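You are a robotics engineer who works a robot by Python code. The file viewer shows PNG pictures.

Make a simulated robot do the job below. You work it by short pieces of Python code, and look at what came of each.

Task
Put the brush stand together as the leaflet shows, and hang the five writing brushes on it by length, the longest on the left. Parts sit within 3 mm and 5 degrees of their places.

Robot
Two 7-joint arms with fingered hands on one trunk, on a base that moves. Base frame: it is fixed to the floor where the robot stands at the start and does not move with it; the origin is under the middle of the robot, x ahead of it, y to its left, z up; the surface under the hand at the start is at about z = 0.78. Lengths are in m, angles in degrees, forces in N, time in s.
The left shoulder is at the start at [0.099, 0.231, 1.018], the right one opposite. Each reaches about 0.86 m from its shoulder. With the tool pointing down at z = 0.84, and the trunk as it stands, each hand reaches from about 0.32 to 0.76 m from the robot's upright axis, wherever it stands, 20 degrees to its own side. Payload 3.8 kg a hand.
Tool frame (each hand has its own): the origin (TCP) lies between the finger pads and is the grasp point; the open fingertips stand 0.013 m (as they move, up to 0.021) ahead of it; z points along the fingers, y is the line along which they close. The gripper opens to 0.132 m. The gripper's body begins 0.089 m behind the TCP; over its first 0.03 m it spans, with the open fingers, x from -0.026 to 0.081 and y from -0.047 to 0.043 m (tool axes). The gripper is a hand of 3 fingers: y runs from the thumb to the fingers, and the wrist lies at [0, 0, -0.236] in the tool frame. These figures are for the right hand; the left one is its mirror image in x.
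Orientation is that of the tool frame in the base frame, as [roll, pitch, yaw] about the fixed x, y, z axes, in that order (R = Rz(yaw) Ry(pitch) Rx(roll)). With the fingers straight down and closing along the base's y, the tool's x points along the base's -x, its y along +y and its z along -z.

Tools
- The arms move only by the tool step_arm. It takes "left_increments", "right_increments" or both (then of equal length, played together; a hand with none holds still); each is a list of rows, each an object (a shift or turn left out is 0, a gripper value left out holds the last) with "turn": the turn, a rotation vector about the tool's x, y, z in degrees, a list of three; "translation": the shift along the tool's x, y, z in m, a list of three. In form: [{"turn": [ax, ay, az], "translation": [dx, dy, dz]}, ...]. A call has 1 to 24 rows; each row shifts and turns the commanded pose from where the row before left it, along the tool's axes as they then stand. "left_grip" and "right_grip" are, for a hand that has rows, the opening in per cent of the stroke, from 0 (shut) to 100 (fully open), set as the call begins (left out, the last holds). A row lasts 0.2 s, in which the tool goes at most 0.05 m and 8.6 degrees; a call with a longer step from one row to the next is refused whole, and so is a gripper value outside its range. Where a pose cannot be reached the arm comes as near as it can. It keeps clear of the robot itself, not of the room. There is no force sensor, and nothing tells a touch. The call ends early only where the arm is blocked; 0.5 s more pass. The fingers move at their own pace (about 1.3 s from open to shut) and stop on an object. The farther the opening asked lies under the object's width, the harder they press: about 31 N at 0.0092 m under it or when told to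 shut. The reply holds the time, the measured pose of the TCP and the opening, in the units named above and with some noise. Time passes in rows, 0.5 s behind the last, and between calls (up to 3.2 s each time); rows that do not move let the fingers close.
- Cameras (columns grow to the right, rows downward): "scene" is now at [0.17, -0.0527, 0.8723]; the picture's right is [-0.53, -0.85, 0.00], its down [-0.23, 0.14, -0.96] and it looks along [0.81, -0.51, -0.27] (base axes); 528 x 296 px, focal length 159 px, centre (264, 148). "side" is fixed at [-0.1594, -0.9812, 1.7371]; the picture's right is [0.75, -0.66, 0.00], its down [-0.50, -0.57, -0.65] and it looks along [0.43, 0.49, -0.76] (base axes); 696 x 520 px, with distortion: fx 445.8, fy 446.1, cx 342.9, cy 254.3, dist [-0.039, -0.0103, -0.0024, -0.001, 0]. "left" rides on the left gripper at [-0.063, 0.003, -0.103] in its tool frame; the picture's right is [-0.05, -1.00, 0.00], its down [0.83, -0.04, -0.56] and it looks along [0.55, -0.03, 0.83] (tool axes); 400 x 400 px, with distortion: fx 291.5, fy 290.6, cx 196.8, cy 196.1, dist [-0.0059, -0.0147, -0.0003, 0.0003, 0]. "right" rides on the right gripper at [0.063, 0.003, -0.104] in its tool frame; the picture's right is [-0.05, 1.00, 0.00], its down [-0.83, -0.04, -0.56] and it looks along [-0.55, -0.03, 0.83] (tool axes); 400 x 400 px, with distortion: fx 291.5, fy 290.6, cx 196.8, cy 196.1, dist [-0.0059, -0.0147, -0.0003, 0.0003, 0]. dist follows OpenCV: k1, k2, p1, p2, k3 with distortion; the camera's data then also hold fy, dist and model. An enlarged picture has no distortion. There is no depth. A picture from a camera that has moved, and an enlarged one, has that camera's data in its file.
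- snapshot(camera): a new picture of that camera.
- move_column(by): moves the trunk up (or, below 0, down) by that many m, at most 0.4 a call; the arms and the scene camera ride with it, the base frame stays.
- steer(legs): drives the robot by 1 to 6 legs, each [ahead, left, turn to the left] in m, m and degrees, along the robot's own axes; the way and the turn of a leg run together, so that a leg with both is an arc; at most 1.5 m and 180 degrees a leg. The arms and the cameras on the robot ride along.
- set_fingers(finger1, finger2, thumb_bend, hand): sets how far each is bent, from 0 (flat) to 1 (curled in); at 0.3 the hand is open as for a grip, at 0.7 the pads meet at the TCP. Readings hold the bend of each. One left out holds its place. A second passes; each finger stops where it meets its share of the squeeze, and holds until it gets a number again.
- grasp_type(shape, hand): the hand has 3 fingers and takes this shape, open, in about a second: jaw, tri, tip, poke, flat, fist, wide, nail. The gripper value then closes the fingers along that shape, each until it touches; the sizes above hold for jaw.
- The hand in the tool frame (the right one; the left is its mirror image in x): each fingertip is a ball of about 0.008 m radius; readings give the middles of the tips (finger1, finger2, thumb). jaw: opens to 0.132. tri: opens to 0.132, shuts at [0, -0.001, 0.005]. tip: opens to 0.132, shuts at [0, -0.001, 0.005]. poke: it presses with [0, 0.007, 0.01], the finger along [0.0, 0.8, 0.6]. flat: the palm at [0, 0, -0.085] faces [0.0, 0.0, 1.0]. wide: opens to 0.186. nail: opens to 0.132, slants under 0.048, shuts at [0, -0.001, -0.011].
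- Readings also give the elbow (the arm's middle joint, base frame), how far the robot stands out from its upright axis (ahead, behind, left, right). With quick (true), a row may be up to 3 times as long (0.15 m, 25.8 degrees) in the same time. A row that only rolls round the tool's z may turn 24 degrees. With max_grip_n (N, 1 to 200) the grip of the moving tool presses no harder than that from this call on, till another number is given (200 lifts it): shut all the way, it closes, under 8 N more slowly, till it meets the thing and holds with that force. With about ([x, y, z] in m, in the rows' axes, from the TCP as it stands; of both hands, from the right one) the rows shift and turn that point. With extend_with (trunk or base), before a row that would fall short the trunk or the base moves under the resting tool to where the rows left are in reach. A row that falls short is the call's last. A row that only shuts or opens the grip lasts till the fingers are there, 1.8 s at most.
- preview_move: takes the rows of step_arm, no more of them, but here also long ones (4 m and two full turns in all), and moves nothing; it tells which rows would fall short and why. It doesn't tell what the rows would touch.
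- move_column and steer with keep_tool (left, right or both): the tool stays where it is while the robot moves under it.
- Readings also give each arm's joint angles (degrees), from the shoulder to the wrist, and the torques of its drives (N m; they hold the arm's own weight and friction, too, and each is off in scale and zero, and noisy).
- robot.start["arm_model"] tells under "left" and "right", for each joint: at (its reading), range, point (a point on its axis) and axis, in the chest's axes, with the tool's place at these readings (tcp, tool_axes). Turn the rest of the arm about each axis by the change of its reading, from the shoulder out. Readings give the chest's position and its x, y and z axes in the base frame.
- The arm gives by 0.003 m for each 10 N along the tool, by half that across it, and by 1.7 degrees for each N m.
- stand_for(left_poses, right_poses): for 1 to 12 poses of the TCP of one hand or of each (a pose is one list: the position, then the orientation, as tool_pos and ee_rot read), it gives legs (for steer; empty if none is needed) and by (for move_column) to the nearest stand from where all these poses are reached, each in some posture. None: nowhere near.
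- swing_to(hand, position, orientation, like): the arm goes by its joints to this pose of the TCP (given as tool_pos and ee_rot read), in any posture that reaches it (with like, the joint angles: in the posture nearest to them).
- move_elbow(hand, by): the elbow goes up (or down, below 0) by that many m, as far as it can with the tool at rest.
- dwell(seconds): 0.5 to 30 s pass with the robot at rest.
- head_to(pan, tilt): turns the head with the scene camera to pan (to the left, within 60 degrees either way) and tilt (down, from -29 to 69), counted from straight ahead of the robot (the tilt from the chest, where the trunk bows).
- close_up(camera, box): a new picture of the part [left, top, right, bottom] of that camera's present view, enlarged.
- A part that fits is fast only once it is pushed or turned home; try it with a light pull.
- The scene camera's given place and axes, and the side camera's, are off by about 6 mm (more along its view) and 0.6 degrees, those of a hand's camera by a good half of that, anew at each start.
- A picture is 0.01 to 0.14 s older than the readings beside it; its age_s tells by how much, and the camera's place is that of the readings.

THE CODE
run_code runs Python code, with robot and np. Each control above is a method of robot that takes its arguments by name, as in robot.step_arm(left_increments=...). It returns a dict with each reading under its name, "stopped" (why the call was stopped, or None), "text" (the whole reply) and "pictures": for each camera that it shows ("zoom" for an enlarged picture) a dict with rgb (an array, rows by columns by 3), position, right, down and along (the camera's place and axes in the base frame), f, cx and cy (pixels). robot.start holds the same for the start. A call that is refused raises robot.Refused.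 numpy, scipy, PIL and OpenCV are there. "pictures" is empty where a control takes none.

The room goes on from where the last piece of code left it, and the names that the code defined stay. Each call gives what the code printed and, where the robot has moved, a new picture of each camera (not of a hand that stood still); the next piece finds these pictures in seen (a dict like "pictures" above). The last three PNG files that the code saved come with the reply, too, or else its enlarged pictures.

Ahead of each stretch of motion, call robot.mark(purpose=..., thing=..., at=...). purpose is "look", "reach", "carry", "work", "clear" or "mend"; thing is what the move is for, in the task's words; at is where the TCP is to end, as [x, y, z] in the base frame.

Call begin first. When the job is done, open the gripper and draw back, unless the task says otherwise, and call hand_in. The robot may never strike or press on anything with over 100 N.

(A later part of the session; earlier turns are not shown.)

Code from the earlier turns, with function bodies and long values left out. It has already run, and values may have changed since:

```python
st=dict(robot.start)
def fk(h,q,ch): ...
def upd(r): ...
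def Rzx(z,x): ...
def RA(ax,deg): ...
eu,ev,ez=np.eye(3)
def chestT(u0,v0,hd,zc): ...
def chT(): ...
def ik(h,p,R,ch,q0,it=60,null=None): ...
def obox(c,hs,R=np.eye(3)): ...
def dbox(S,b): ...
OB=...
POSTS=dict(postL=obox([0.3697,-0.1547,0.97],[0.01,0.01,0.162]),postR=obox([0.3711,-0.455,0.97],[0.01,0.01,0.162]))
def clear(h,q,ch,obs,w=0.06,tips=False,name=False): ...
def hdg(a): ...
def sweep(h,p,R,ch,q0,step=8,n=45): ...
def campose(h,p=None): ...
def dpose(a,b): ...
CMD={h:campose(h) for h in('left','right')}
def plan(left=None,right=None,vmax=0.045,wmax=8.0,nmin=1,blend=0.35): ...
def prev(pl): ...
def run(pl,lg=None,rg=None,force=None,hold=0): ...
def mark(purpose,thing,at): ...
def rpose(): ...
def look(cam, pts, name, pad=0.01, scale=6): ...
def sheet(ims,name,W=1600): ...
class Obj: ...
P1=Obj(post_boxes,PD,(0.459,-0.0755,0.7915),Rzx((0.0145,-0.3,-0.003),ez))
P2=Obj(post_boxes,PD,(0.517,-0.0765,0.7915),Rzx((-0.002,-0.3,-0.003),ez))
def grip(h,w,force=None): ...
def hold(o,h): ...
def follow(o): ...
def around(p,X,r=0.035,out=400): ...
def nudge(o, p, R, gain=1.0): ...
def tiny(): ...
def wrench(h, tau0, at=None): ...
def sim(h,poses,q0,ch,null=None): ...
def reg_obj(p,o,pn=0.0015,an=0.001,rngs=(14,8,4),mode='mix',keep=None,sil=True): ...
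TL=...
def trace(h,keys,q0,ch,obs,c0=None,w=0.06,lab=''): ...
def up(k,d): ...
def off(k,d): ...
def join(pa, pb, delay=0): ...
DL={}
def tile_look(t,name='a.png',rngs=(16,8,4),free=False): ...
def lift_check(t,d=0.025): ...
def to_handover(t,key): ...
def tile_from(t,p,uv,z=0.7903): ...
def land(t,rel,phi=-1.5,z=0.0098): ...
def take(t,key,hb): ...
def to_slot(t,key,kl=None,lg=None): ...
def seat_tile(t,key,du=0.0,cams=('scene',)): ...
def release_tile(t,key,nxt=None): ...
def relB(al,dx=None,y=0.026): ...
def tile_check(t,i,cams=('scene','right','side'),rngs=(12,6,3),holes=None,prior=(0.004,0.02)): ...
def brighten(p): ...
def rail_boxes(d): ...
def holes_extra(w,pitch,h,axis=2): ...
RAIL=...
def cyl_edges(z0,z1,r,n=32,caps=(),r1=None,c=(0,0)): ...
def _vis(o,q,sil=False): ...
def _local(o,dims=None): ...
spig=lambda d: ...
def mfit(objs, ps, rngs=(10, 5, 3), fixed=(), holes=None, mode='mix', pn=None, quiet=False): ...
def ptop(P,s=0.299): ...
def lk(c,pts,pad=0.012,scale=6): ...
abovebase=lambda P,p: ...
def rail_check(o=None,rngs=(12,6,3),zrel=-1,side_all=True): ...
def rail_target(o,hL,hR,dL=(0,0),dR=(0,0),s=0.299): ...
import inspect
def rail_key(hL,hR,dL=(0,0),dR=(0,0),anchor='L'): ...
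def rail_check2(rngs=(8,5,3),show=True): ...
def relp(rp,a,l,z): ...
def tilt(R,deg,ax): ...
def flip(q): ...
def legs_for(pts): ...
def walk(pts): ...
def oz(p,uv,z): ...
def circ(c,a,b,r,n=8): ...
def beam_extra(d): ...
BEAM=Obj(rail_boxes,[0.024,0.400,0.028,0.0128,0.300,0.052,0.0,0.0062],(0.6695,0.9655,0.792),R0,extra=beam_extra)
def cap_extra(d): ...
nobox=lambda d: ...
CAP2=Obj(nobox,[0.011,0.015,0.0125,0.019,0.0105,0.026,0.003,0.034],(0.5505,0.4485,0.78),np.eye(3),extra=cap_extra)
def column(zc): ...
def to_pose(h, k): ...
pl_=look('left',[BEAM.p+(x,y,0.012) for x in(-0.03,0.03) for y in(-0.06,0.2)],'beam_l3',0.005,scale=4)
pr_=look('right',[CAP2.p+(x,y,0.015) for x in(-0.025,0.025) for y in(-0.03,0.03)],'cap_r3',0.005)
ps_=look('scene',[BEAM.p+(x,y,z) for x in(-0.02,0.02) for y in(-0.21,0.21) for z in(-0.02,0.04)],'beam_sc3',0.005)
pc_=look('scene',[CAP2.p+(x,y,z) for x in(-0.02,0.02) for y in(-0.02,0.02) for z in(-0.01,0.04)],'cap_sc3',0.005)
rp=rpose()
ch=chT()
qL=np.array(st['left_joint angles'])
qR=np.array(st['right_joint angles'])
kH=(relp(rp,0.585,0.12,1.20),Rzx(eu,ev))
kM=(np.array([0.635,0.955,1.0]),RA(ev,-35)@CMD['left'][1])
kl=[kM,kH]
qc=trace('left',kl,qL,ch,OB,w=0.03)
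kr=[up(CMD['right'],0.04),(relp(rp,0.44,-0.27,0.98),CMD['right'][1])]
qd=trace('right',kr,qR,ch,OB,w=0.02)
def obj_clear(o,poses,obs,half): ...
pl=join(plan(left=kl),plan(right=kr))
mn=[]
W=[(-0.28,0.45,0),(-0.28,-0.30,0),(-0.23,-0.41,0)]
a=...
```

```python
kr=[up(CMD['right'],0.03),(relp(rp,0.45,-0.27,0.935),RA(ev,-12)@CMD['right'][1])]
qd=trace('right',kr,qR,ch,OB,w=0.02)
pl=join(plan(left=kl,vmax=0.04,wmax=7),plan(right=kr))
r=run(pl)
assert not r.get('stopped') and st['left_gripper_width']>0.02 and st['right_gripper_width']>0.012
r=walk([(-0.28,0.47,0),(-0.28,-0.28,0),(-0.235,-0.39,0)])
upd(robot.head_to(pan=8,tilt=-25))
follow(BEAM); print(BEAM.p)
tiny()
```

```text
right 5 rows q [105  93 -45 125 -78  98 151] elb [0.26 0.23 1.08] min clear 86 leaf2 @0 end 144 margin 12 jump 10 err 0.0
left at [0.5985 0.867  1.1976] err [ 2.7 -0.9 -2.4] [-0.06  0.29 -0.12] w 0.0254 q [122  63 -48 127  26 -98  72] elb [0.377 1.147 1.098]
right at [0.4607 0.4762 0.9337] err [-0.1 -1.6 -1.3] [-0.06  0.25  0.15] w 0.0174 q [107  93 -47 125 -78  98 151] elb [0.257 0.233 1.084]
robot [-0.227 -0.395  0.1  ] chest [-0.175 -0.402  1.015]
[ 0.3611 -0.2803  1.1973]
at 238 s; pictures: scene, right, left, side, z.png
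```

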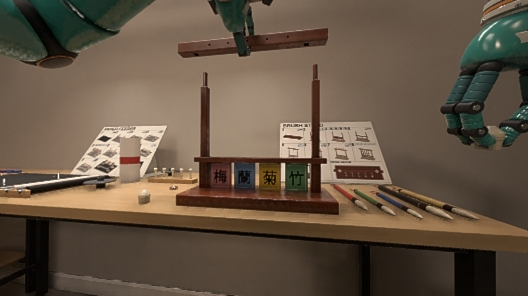

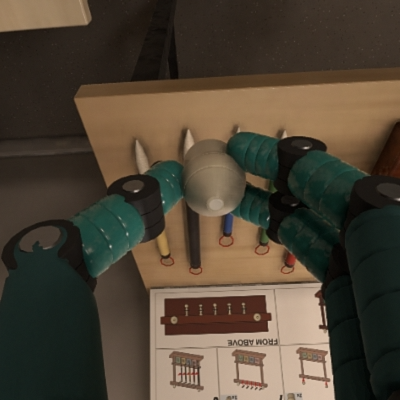

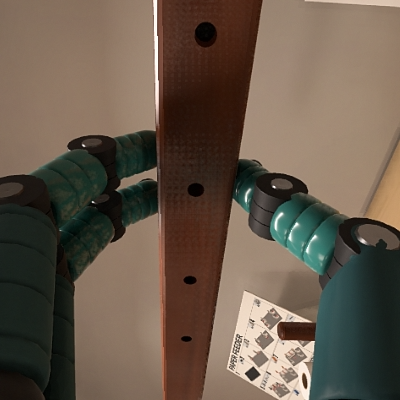

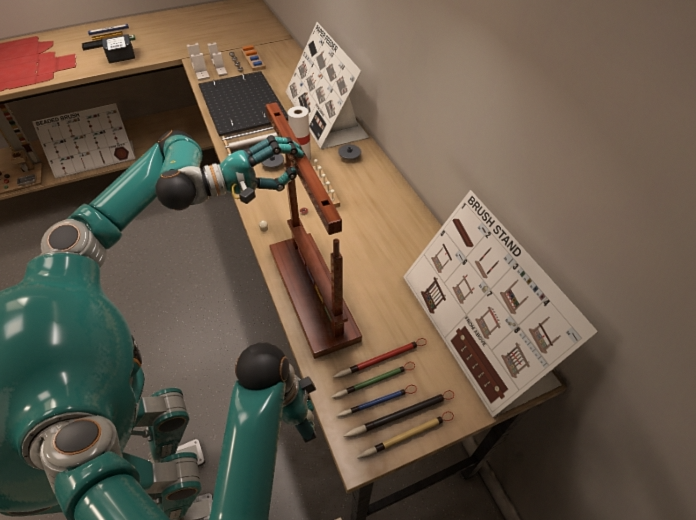

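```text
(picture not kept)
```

```python
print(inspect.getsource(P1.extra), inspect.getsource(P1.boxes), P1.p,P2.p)
RAIL.p=np.array([0.370,-0.3039,0.885]); RAIL.R=RA(ez,0.28); RAIL.dims=np.array([0.0335,0.350,0.014,0.0202,0.300])
def post_extra(d): return cyl_edges(0.299,0.3395,0.006)+cyl_edges(0.3395,0.341,0.006,r1=0.0045,caps=(1,))
P1.extra=P2.extra=post_extra
P1.R=RA(ez,0.28); P2.R=RA(ez,0.28)
def stand_pics(top=1.18):
    a=lk('scene',[(0.36,-0.09,top),(0.36,-0.52,top),(0.30,-0.11,0.78),(0.30,-0.50,0.78)],0.005)
    b=lk('side',[(0.36,-0.09,top),(0.38,-0.52,top),(0.30,-0.11,0.78),(0.30,-0.50,0.78),(0.42,-0.5,0.78),(0.39,-0.09,top)],0.005)
    return [a,b]
ps=stand_pics(1.22)
fx=[(x,lambda P,p:(P[:,1]>-0.028)&(P[:,1]<0.03),False) for x in TL.values()]+[(RAIL,None,False)]
mfit([(P1,0.0004,0.01,abovebase,True),(P2,0.0004,0.01,abovebase,True),(BEAM,0.003,0.01,None,False)],ps,(12,6,3),fixed=fx,pn={'scene':(0.003,0.003)})
print(ptop(P1,0.341),ptop(P2,0.341),BEAM.p)
ims=[]
for p in ps:
    im=p['rgb'].copy(); im=BEAM.show(brighten(p))
    for o in (P1,P2,RAIL,*TL.values()): im=o.show(p,im,col=(0,255,255))
    ims.append(im)
sheet(ims,'a.png',1900)
sheet([P.show(brighten(p),**around(p,ptop(P,0.33),0.02,400)) for p in ps for P in(P1,P2)],'b.png',1650)
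```

```text
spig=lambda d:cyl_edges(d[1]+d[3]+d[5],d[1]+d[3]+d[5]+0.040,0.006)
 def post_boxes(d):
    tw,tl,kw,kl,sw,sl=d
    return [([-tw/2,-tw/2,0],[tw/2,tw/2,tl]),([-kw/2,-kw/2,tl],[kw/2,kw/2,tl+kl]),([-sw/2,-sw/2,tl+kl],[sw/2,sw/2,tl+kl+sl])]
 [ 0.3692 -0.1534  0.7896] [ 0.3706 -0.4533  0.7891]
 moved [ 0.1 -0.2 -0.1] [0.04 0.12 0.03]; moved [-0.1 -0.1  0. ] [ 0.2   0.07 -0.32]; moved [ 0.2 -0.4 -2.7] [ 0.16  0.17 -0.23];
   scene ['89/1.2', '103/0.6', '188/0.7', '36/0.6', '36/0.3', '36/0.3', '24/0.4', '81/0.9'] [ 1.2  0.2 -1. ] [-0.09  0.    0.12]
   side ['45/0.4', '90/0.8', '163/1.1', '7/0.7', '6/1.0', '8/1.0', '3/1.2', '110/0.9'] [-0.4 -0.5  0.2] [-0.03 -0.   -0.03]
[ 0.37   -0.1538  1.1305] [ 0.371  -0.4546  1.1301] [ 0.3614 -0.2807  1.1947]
at 238 s; pictures: a.png, b.png
```

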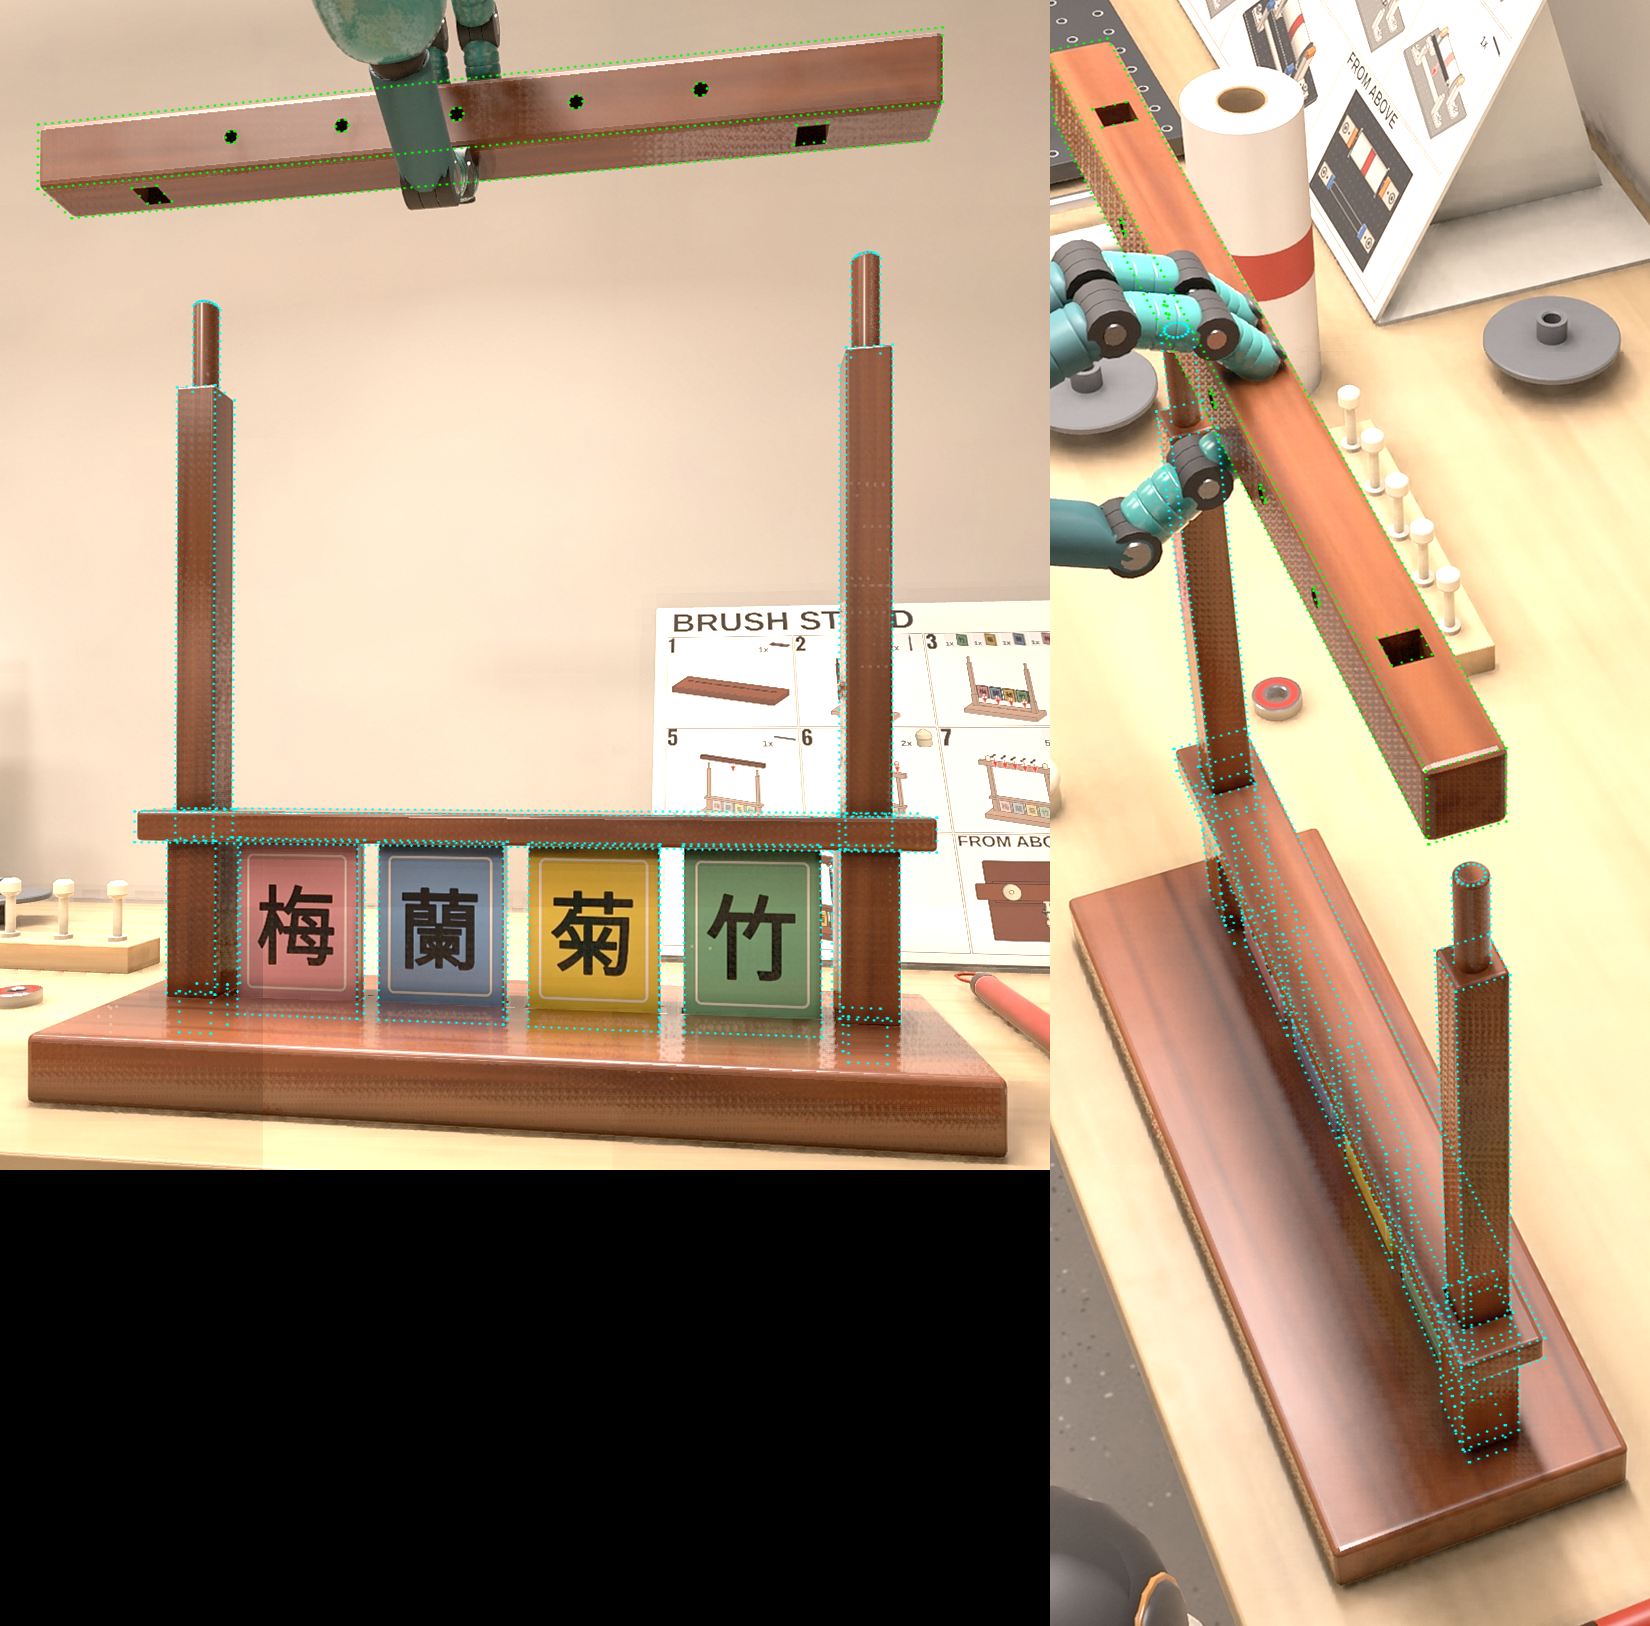

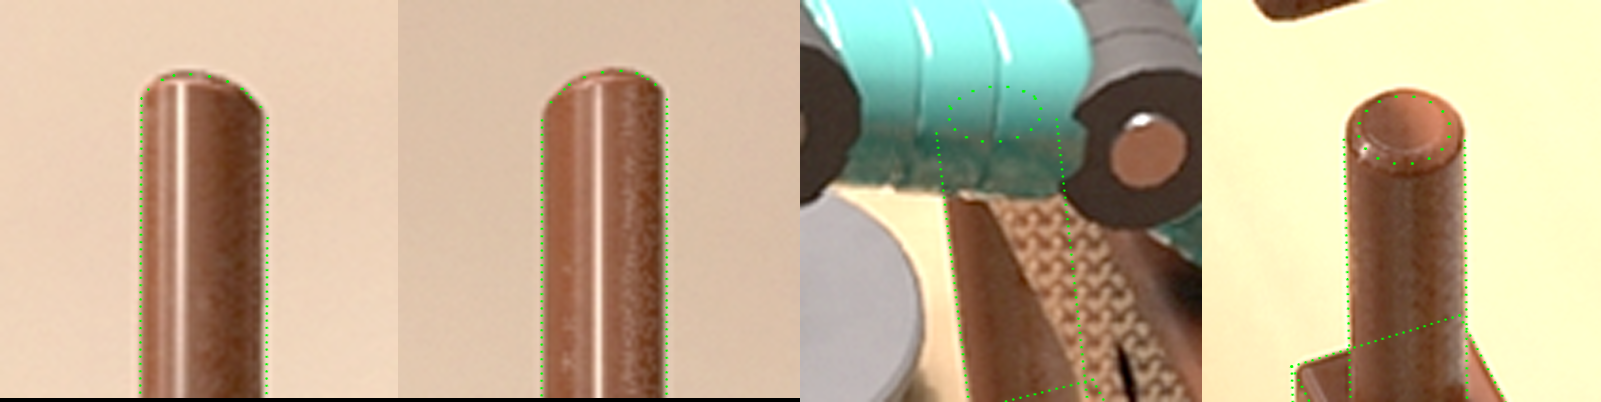

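```python
hold(BEAM,'left')
def beam_key(hL,hR,dL=(0,0),dR=(0,0),anchor='M'):
    a,b,R=rail_target(BEAM,hL,hR,dL,dR,s=0.341)
    c=(a-R[:,1]*0.15 if anchor=='L' else (b+R[:,1]*0.15 if anchor=='R' else (a+b)/2))+R[:,2]*BEAM.dims[2]/2
    return nudge(BEAM,c,R)
def beam_check(rngs=(10,5,3),fol=True,left=True):
    o=BEAM
    if fol: follow(o)
    ends=[o.p+o.R[:,1]*s_*0.15 for s_ in(1,-1)]
    ps=stand_pics(1.18)
    if left: ps.append(lk('left',[ends[0]+(x,y,z) for x in(-.015,.015) for y in(0.02,-0.2) for z in(0.02,-0.05)],0.005,scale=4))
    mfit([(o,0.003,0.015,None,False),(P1,0.0004,0.01,abovebase,True),(P2,0.0004,0.01,abovebase,True)],ps,rngs,fixed=fx,pn={'left':(0.003,0.004)})
    if fol: hold(o,'left')
    out=[]
    for s_,P,nm in((1,P1,'L'),(-1,P2,'R')):
        h_=o.p+o.R[:,1]*s_*0.15-o.R[:,2]*o.dims[2]/2; d=(h_-ptop(P,0.341)); out.append(d); print(nm,'hole bottom - spigot top',(d*1000).round(1),'rot',dpose((o.p,o.R),(P.p,P.R))[1],'top',ptop(P,0.341))
    ims=[]
    for p,X in[(ps[0],ends[0]),(ps[0],ends[1]),(ps[1],ends[0]),(ps[1],ends[1])]+([(ps[2],ends[0])] if left else []):
        k=around(p,X-(0,0,0.015 if p['cam']!='side' else 0.008),0.028 if p['cam']!='side' else 0.04,500); im=o.show(brighten(p),**k)
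        for P in(P1,P2): im=P.show(p,im,col=(0,255,255),**k)
        ims.append(im)
    sheet(ims,'a.png',1550); return ps,out
k1=beam_key(0.005,0.005)
print(dpose(k1,CMD['left']))
run(plan(left=[up(k1,0.025),k1],vmax=0.02),hold=1)
tau0=np.array(st['left_joint torques'])
ps,out=beam_check()
```

```text
(array([  9.1, -23.5, -44.3]), array([-0.2 ,  0.03,  0.44]))
left at [ 0.367  -0.3014  1.1522] err [-1.7  3.3 -1. ] [ 0.03  0.01 -0.1 ] w 0.0257 q [ 118   58  -52  128   18 -100   75] elb [ 0.154 -0.017  1.065]
 moved [-0.6 -0.9 -0. ] [-0.08 -0.19 -0.01]; moved [ 0.1 -0.2  0.1] [-0.2   0.13  0.11]; moved [ 0.1 -0.1  0. ] [-0.06  0.05 -0.25];
   scene ['177/0.8', '89/1.0', '103/0.8', '36/0.8', '34/0.3', '36/0.2', '24/0.3', '79/0.7'] [ 1.1  0.2 -1. ] [-0.09 -0.01  0.06]
   side ['173/1.2', '23/0.3', '63/0.8', '7/0.5', '6/1.0', '8/1.3', '3/0.4', '110/0.8'] [-0.4 -0.6  0.1] [-0.03  0.   -0.03]
   left ['70/0.9', '71/0.9', '0/0.0', '0/0.0', '0/0.0', '0/0.0', '0/0.0', '0/0.0'] [-0.6 -1.2  0.2] [-0.08  0.15 -0.15]
L hole bottom - spigot top [-0.5 -0.7  5.2] rot [ 0.49 -0.37 -0.24] top [ 0.3709 -0.1528  1.1306]
R hole bottom - spigot top [-0.1  0.8  4. ] rot [ 0.19 -0.23  0.46] top [ 0.3713 -0.4543  1.1301]
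at 239 s; pictures: scene, left, side, a.png
```

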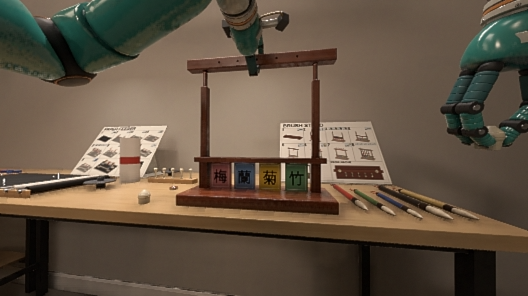

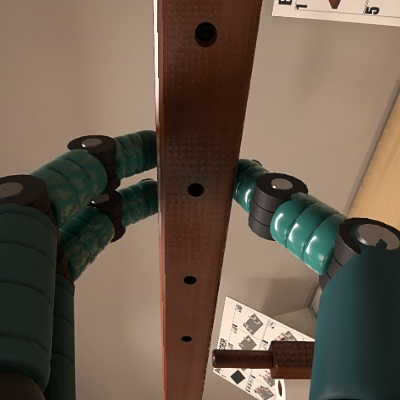

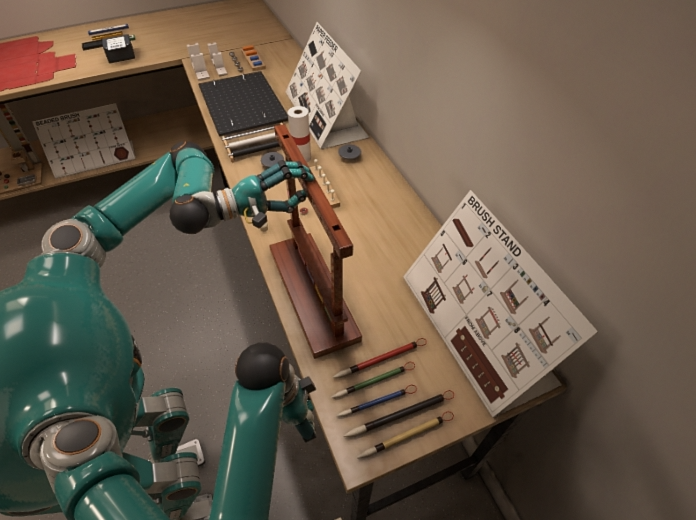

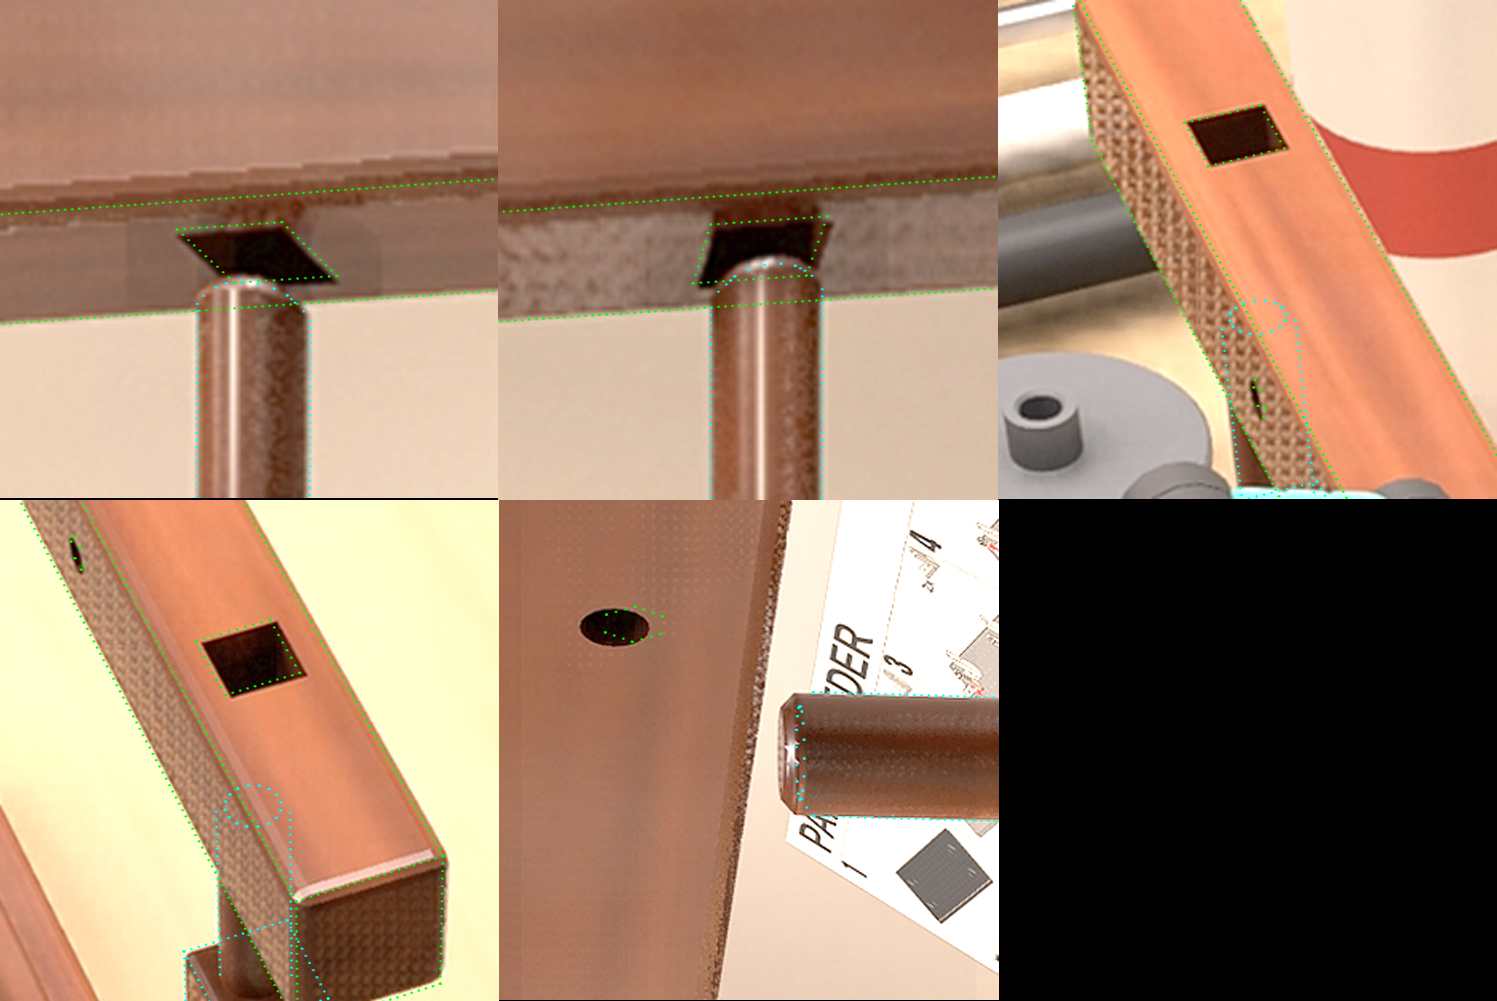

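```python
k1=beam_key(-0.005,-0.005); print(dpose(k1,CMD['left']))
run(plan(left=[k1],vmax=0.0025,wmax=0.5),hold=1)
print(wrench('left',tau0))
ps,out=beam_check(left=False)
```

```text
(array([ 0.3,  0.1, -9.6]), array([-0.24,  0.12, -0.08]))
left at [ 0.3668 -0.3021  1.1443] err [-2.3  2.6  0.7] [-0.26 -0.22  0.06] w 0.0257 q [ 118   58  -53  129   17 -100   77] elb [ 0.153 -0.017  1.066]
(array([ 1. , -1. , -0.4]), array([-0.03, -0.15,  0.19]))
 moved [ 0.1  0.1 -0.7] [-0.04  0.26 -0.04]; moved [ 0.  -0.1 -0. ] [ 0.02 -0.11  0.07]; moved [ 0.  -0.1 -0.2] [-0.02  0.01 -0.2 ];
   scene ['178/1.0', '80/0.9', '95/0.5', '36/0.8', '35/0.3', '36/0.3', '24/0.3', '80/0.8'] [ 0.9  0.2 -1. ] [-0.07 -0.    0.07]
   side ['173/1.4', '23/0.3', '60/0.7', '7/0.6', '6/1.0', '8/1.2', '3/0.4', '109/0.8'] [-0.4 -0.6  0.3] [-0.03 -0.   -0.03]
L hole bottom - spigot top [-0.2 -1.2 -4.7] rot [-0.1  -0.12 -0.27] top [ 0.3703 -0.1531  1.1306]
R hole bottom - spigot top [-0.2  0.1 -2.9] rot [-0.36 -0.1   0.7 ] top [ 0.3714 -0.4543  1.13  ]
at 241 s; pictures: scene, left, side, a.png
```

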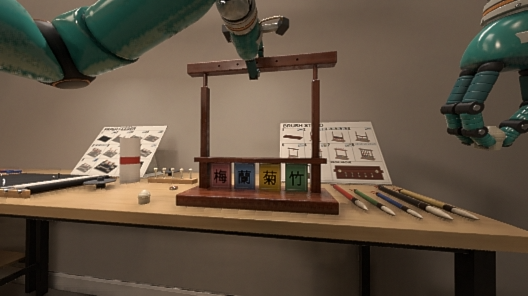

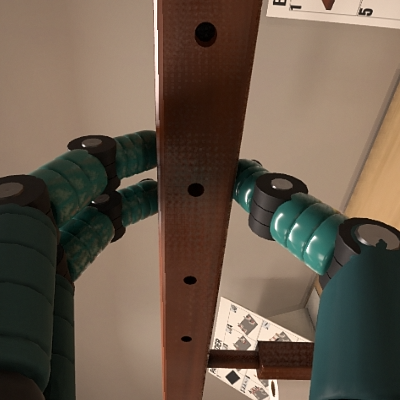

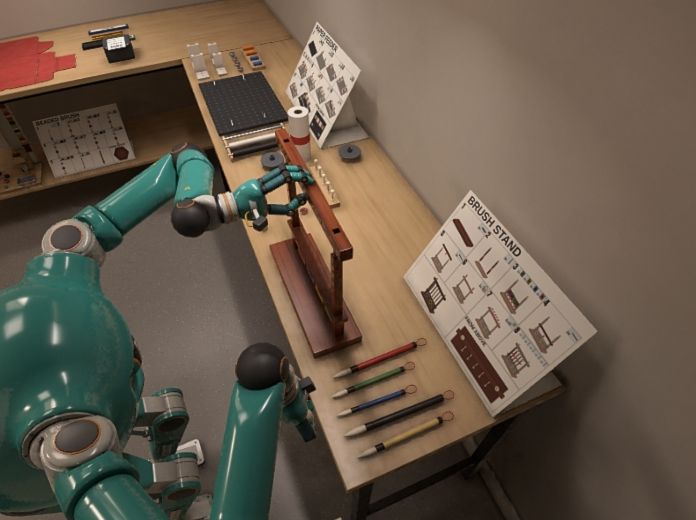

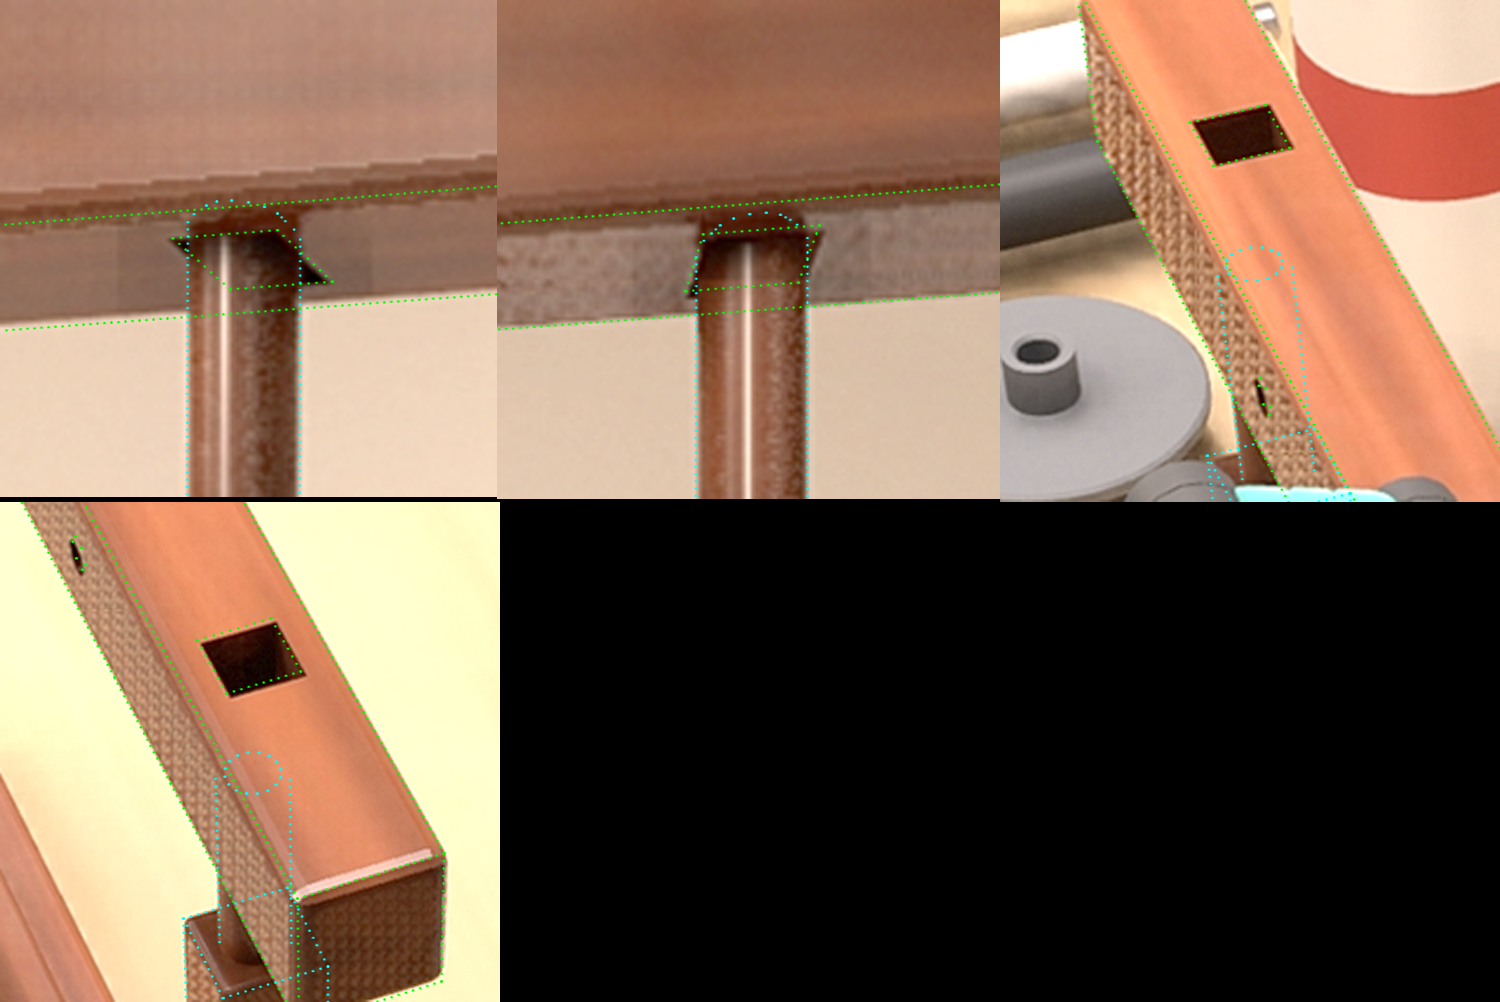

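```python
k1=beam_key(-0.015,-0.015); k2=beam_key(-0.036,-0.036)
run(plan(left=[k1,k2],vmax=0.005,wmax=0.5))
w=wrench('left',tau0); print(w)
if abs(w[0]).max()<6:
    k3=up(CMD['left'],-0.0095)
    run(plan(left=[k3],vmax=0.004),hold=1); print(wrench('left',tau0))
ps,out=beam_check(left=False)
```

```text
left at [ 0.3683 -0.302   1.1116] err [-1.   2.3  0.2] [-0.14 -0.02 -0.07] w 0.0258 q [ 115   59  -56  131   13 -100   79] elb [ 0.155 -0.013  1.045]
(array([ 1.1, -1. ,  0.3]), array([-0.02,  0.14,  0.26]))
left at [ 0.3667 -0.3027  1.1065] err [-2.6  1.5  4.7] [-0.28 -0.64  0.03] w 0.0258 q [ 114   59  -56  132   11 -100   80] elb [ 0.157 -0.009  1.041]
(array([ 2.5, -0.6,  8.6]), array([-0.07, -0.06,  0.11]))
 moved [-0.5  1.3  0.4] [-0.24  0.06  0.09]; moved [ 0.  -0.1 -0.1] [ 0.03 -0.14  0.05]; moved [ 0.  -0.1  0.1] [-0.05 -0.08 -0.23];
   scene ['158/0.9', '63/0.7', '75/0.5', '36/0.6', '36/0.3', '36/0.2', '24/0.3', '82/0.9'] [ 1.   0.2 -1.1] [-0.06 -0.    0.07]
   side ['165/1.0', '33/0.3', '51/0.7', '7/0.4', '6/0.9', '8/1.3', '3/0.4', '92/0.8'] [-0.4 -0.6  0.4] [-0.02 -0.   -0.03]
L hole bottom - spigot top [ -0.   -0.2 -41.7] rot [-0.03 -0.36 -0.26] top [ 0.3695 -0.1533  1.1305]
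R hole bottom - spigot top [  0.    0.7 -40.5] rot [-0.22 -0.39  1.  ] top [ 0.371  -0.4541  1.1301]
at 244 s; pictures: scene, left, side, a.png
```

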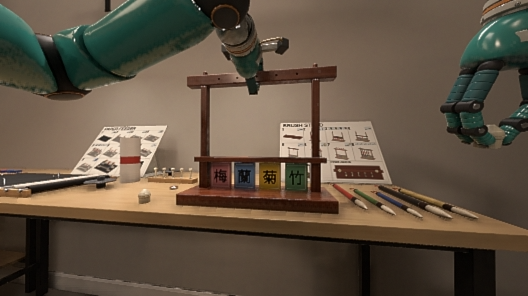

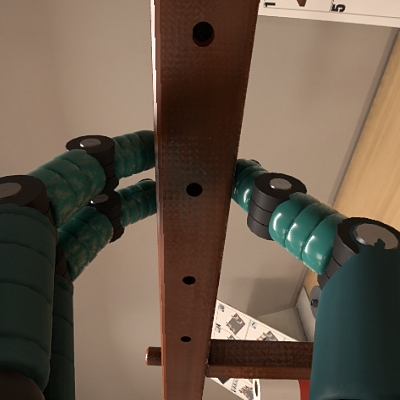

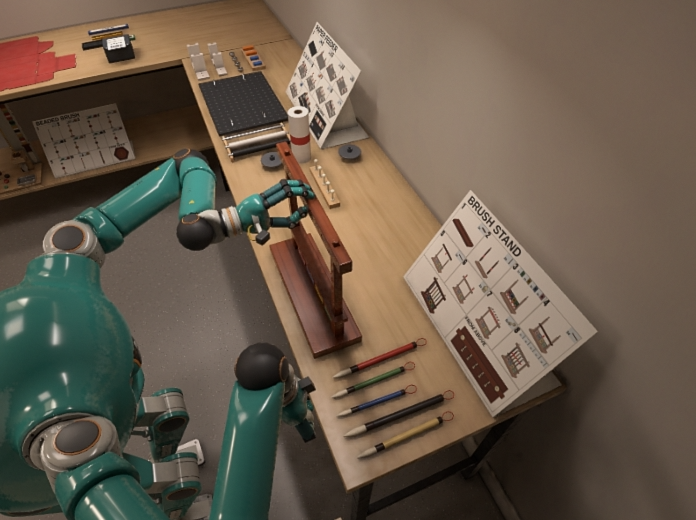

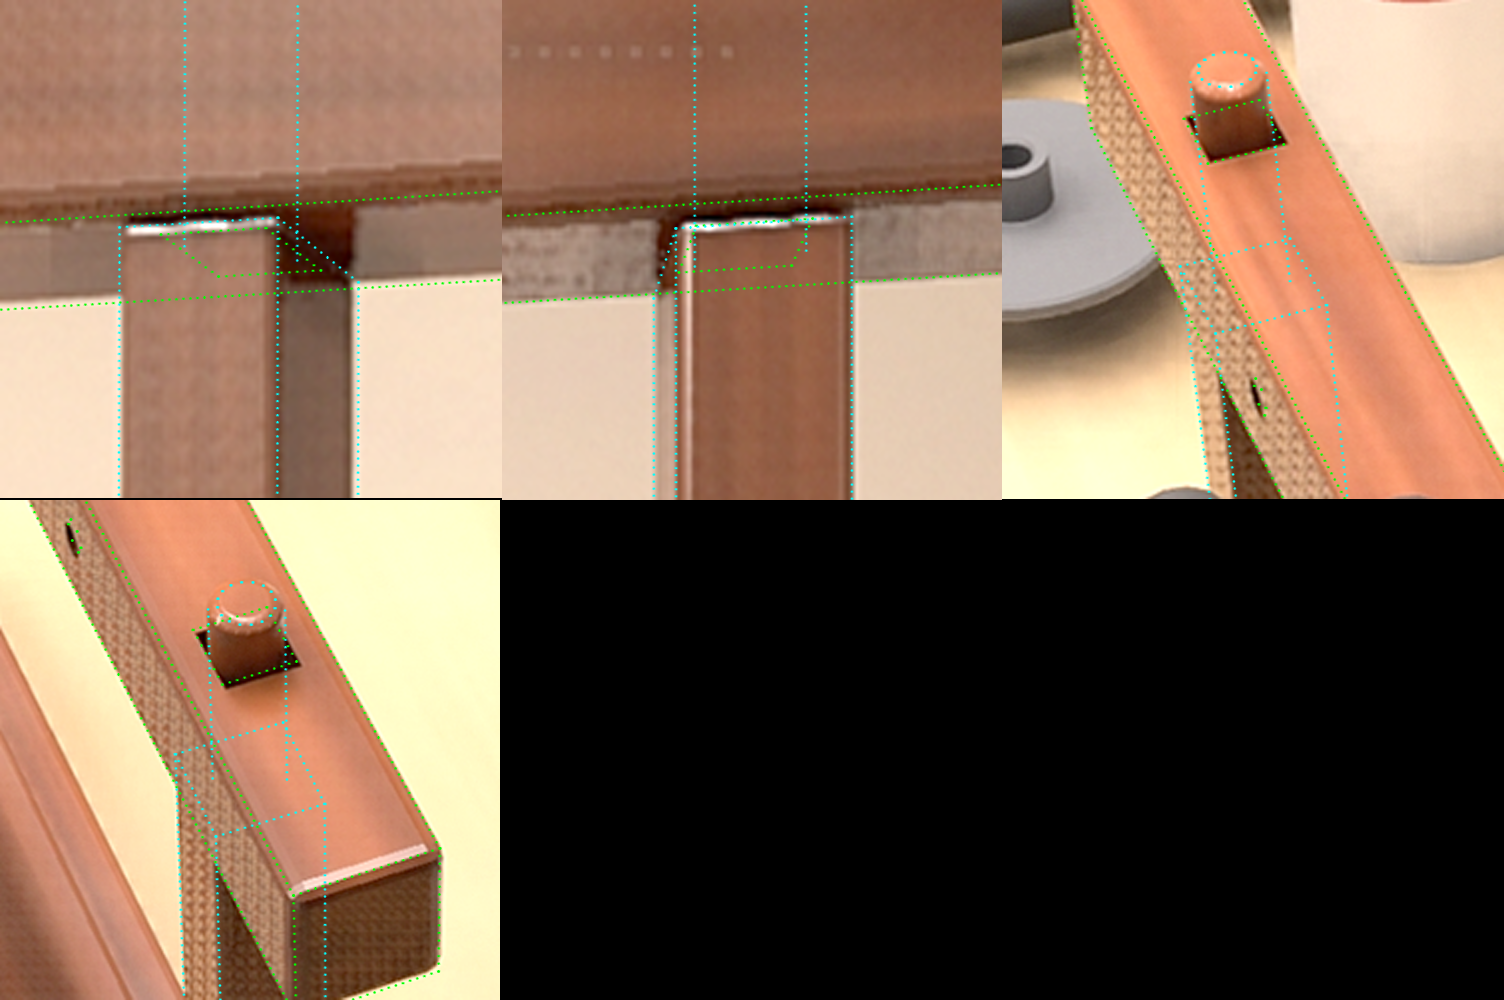

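```python
CAP1=Obj(nobox,[0.0118,0.015,0.0131,0.0187,0.0109,0.026,0.0028,0.0337],(0.302,-0.028,0.78),np.eye(3),extra=cap_extra); CAP2.dims=CAP1.dims.copy()
box=[CAP1.p+(x,y,z) for x in(-.02,.02) for y in(-.02,.02) for z in(0,0.04)]
pa=lk('scene',box); pb=lk('side',box)
CAP1.fit([pa,pb],rngs=(10,5,3),prior=((0.01,0.01,0.0003),(0.0001,0.0001,0.0001)),sil=True,mode='mix')
sheet([CAP1.show(p,**around(p,CAP1.p+(0,0,0.016),0.035,450)) for p in(pa,pb)],'a.png')
OB['stand_beam']=obox((0.370,-0.304,1.1035),(0.012,0.2,0.015)); OB['stand_low']=obox((0.370,-0.304,0.85),(0.017,0.175,0.042))
OBS={**OB,**POSTS}
ch=chT(); qL=np.array(st['left_joint angles']); qR=np.array(st['right_joint angles']); c=CMD['left']
kC1=(np.array([CAP1.p[0],CAP1.p[1],0.7995]),Rzx(-ez,ev))
kl=[off(c,(-0.05,0.01,0.003)),(np.array([0.29,-0.12,1.0]),RA(ev,50)@c[1]),up(kC1,0.07)]
qa=trace('left',kl,qL,ch,OBS,w=0.055); qb=trace('left',[kC1],qa,ch,OBS,kl[-1],w=0.03)
pl=plan(left=kl); Q,e=sim('left',pl['left'],qL,ch); print([round(clear('left',q,ch,OBS,0.055,True)*1000) for q in Q])
for rp3 in((-0.10,-0.33,0),(-0.05,-0.32,0),(-0.02,-0.31,0)):
    ch3=chestT(*rp3,1.16)
    for h,q0,P,R in(('left',qb,P1,Rzx(-ez,ev)),('right',qR,P2,Rzx(-ez,hdg(200)))):
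        k=(ptop(P,0.341)+(0,0,0.04),R); q,e=ik(h,*k,ch3,q0); br=sweep(h,*k,ch3,q,step=14)
        print(rp3,h,'e %.4f'%e,[(list(q.round().astype(int)[[0,2,5]]),round(fk(h,q,ch3)[2][3][2],2)) for q in br[::2]])
```

```text
p [ 0.2971 -0.0324  0.78  ] moved [-4.9 -4.4 -0. ] [-0.  0. -0.] n,med [(86, 1.07), (0, 0)] 
 left 14 rows q [  91   84  -39   96   93 -105   35] elb [0.05 0.11 1.03] min clear 48 postL @8 end 52 margin 1 jump 12 err 0.1
 left 2 rows q [ 83  83 -41  98  90 -96  35] elb [0.04 0.11 1.  ] min clear 43 stand_low @1 end 43 margin 15 jump 5 err 0.0
[13, 29, 25, 25, 27, 28, 29, 29, 37, 49, 57, 61, 56, 52]
(-0.1, -0.33, 0) left e 0.0000 [([np.int64(160), np.int64(-139), np.int64(-78)], np.float64(1.45)), ([np.int64(150), np.int64(-121), np.int64(-85)], np.float64(1.41)), ([np.int64(138), np.int64(-101), np.int64(-93)], np.float64(1.37)), ([np.int64(125), np.int64(-80), np.int64(-102)], np.float64(1.33)), ([np.int64(112), np.int64(-60), np.int64(-112)], np.float64(1.28))]
(-0.1, -0.33, 0) right e 0.0000 [([np.int64(163), np.int64(-144), np.int64(74)], np.float64(1.46)), ([np.int64(154), np.int64(-127), np.int64(80)], np.float64(1.43)), ([np.int64(143), np.int64(-108), np.int64(88)], np.float64(1.4)), ([np.int64(131), np.int64(-88), np.int64(97)], np.float64(1.35)), ([np.int64(119), np.int64(-68), np.int64(107)], np.float64(1.31))]
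(-0.05, -0.32, 0) left e 0.0000 [([np.int64(166), np.int64(-137), np.int64(-76)], np.float64(1.46)), ([np.int64(154), np.int64(-119), np.int64(-84)], np.float64(1.42)), ([np.int64(141), np.int64(-99), np.int64(-92)], np.float64(1.38)), ([np.int64(126), np.int64(-79), np.int64(-101)], np.float64(1.34)), ([np.int64(113), np.int64(-59), np.int64(-111)], np.float64(1.29))]
(-0.05, -0.32, 0) right e 0.0000 [([np.int64(168), np.int64(-141), np.int64(72)], np.float64(1.47)), ([np.int64(158), np.int64(-124), np.int64(79)], np.float64(1.44)), ([np.int64(146), np.int64(-105), np.int64(87)], np.float64(1.4)), ([np.int64(132), np.int64(-85), np.int64(96)], np.float64(1.36)), ([np.int64(118), np.int64(-66), np.int64(107)], np.float64(1.31))]
(-0.02, -0.31, 0) left e 0.0000 [([np.int64(169), np.int64(-136), np.int64(-75)], np.float64(1.46)), ([np.int64(157), np.int64(-118), np.int64(-82)], np.float64(1.42)), ([np.int64(143), np.int64(-98), np.int64(-91)], np.float64(1.38)), ([np.int64(128), np.int64(-78), np.int64(-99)], np.float64(1.34)), ([np.int64(114), np.int64(-58), np.int64(-109)], np.float64(1.3))]
(-0.02, -0.31, 0) right e 0.0001 [([np.int64(166), np.int64(-132), np.int64(76)], np.float64(1.46)), ([np.int64(154), np.int64(-114), np.int64(83)], np.float64(1.42)), ([np.int64(140), np.int64(-94), np.int64(92)], np.float64(1.38)), ([np.int64(125), np.int64(-74), np.int64(101)], np.float64(1.33)), ([np.int64(111), np.int64(-54), np.int64(111)], np.float64(1.29))]
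at 244 s; pictures: a.png
```

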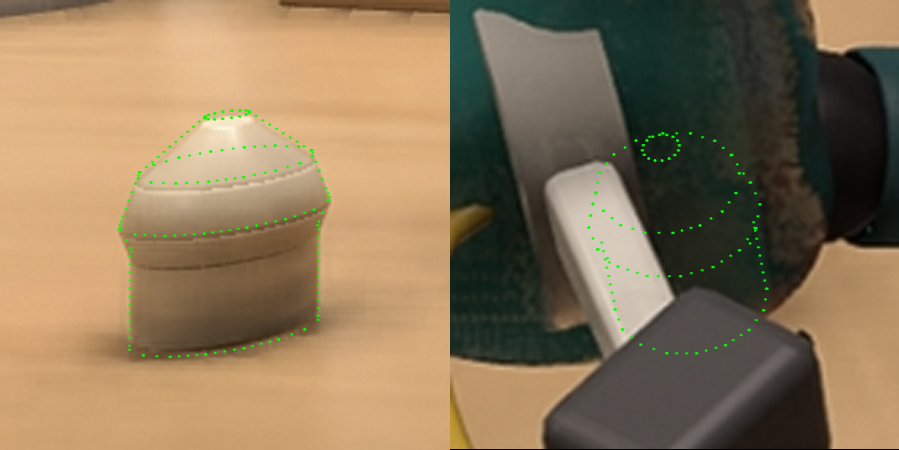

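```python
CAP1.p=np.array([0.301,-0.029,0.78]); kC1=(np.array([CAP1.p[0],CAP1.p[1],0.7995]),Rzx(-ez,ev))
for mid,ang,yw in(((0.285,-0.17,1.0),45,-20),((0.28,-0.15,0.99),55,-25),((0.275,-0.15,0.98),60,-15),((0.28,-0.18,1.01),35,-30)):
    kl=[off(c,(-0.045,0.004,0.003)),(np.array(mid),RA(ez,yw)@RA(ev,ang)@c[1]),up(kC1,0.06)]
    qa=trace('left',kl,qL,ch,OBS,w=0.055)
    pl=plan(left=kl); Q,e=sim('left',pl['left'],qL,ch); print([round(clear('left',q,ch,OBS,0.055,True)*1000) for q in Q],Q[:,5].round(),Q[:,3].round())
tiny()
```

```text
left 15 rows q [  93   86  -46   95   95 -101   34] elb [0.04 0.11 1.03] min clear 41 postL @10 end 52 margin 1 jump 12 err 0.1
[13, 24, 23, 24, 28, 39, 35, 31, 29, 32, 37, 40, 56, 55, 52] [-105. -107. -102.  -95.  -87.  -80.  -76.  -75.  -78.  -82.  -87.  -91.  -96. -100. -101.] [135. 141. 143. 143. 142. 139. 136. 131. 127. 122. 117. 111. 104.  98.  95.]
 left 16 rows q [  94   86  -46   95   95 -101   34] elb [0.04 0.11 1.04] min clear 43 postL @11 end 52 margin 1 jump 11 err 0.1
[13, 25, 22, 23, 25, 31, 40, 34, 33, 33, 37, 41, 42, 57, 55, 52] [-105. -108. -102.  -96.  -90.  -84.  -79.  -77.  -78.  -81.  -85.  -89.  -93.  -97. -100. -101.] [135. 140. 142. 142. 141. 139. 135. 131. 127. 123. 119. 114. 109. 103.  98.  95.]
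 left 15 rows q [  91   84  -42   95   93 -103   34] elb [0.04 0.11 1.03] min clear 42 postL @10 end 52 margin 2 jump 11 err 0.0
[13, 25, 23, 24, 26, 35, 41, 37, 37, 37, 38, 42, 52, 54, 52] [-105. -108. -106. -102.  -99.  -95.  -92.  -91.  -91.  -92.  -94.  -97. -100. -102. -103.] [135. 140. 141. 141. 140. 138. 135. 131. 127. 123. 118. 112. 105.  98.  95.]
 left 16 rows q [  80   75  -21   95   83 -115   33] elb [0.06 0.1  0.97] min clear 47 postL @10 end 52 margin 0 jump 25 err 0.3
[13, 25, 25, 28, 34, 44, 44, 38, 35, 35, 36, 43, 43, 59, 56, 52] [-105. -106.  -99. -101.  -96.  -92.  -92.  -95.  -98. -101. -104. -107. -111. -114. -115. -115.] [135. 141. 144. 144. 143. 140. 136. 132. 128. 124. 120. 115. 109. 102.  97.  95.]
at 244 s; pictures: z.png
```

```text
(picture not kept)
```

```python
kl=[off(c,(-0.045,0.004,0.003)),(np.array((0.275,-0.15,0.98)),RA(ez,-15)@RA(ev,60)@c[1]),up(kC1,0.06)]
pl=plan(left=kl); assert prev(pl)
mark('clear','top beam',kl[0][0])
grip('left',0.056); assert st['left_gripper_width']>0.05
mark('reach','cap',kC1[0])
run(pl,hold=1)
pl_=look('left',[CAP1.p+(x,y,0.0) for x in(-0.03,0.03) for y in(-0.03,0.04)],'cap1_l1',0.005)
CAP1.fit([pl_],rngs=(30,14,8,4),prior=((0.01,0.01,0.0001),(0.0001,0.0001,0.0001)),sil=True,mode='mix')
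sheet([CAP1.show(pl_,s=0.8)],'a.png')
```

```text
15 rows: every row is in reach
left at [ 0.3671 -0.3013  1.1019] err [-2.2  2.9  0. ] [-0.14  0.03 -0.01] w 0.057 q [ 114   59  -56  132   11 -101   80] elb [ 0.156 -0.01   1.041]
   tips [[-0.0118, 0.0375, 0.0052], [0.0117, 0.0368, 0.0051], [0.0003, -0.0362, 0.0044]]
left at [ 0.2988 -0.0275  0.8562] err [-2.2  1.5 -3.3] [-0.38  0.33  0.14] w 0.0568 q [  89   85  -42   95   93 -102   34] elb [0.041 0.108 1.028]
p [ 0.3042 -0.0266  0.78  ] moved [ 3.2  2.4 -0. ] [ 0.  0. -0.] n,med [(138, 1.22)]
at 249 s; pictures: scene, left, side, a.png
```

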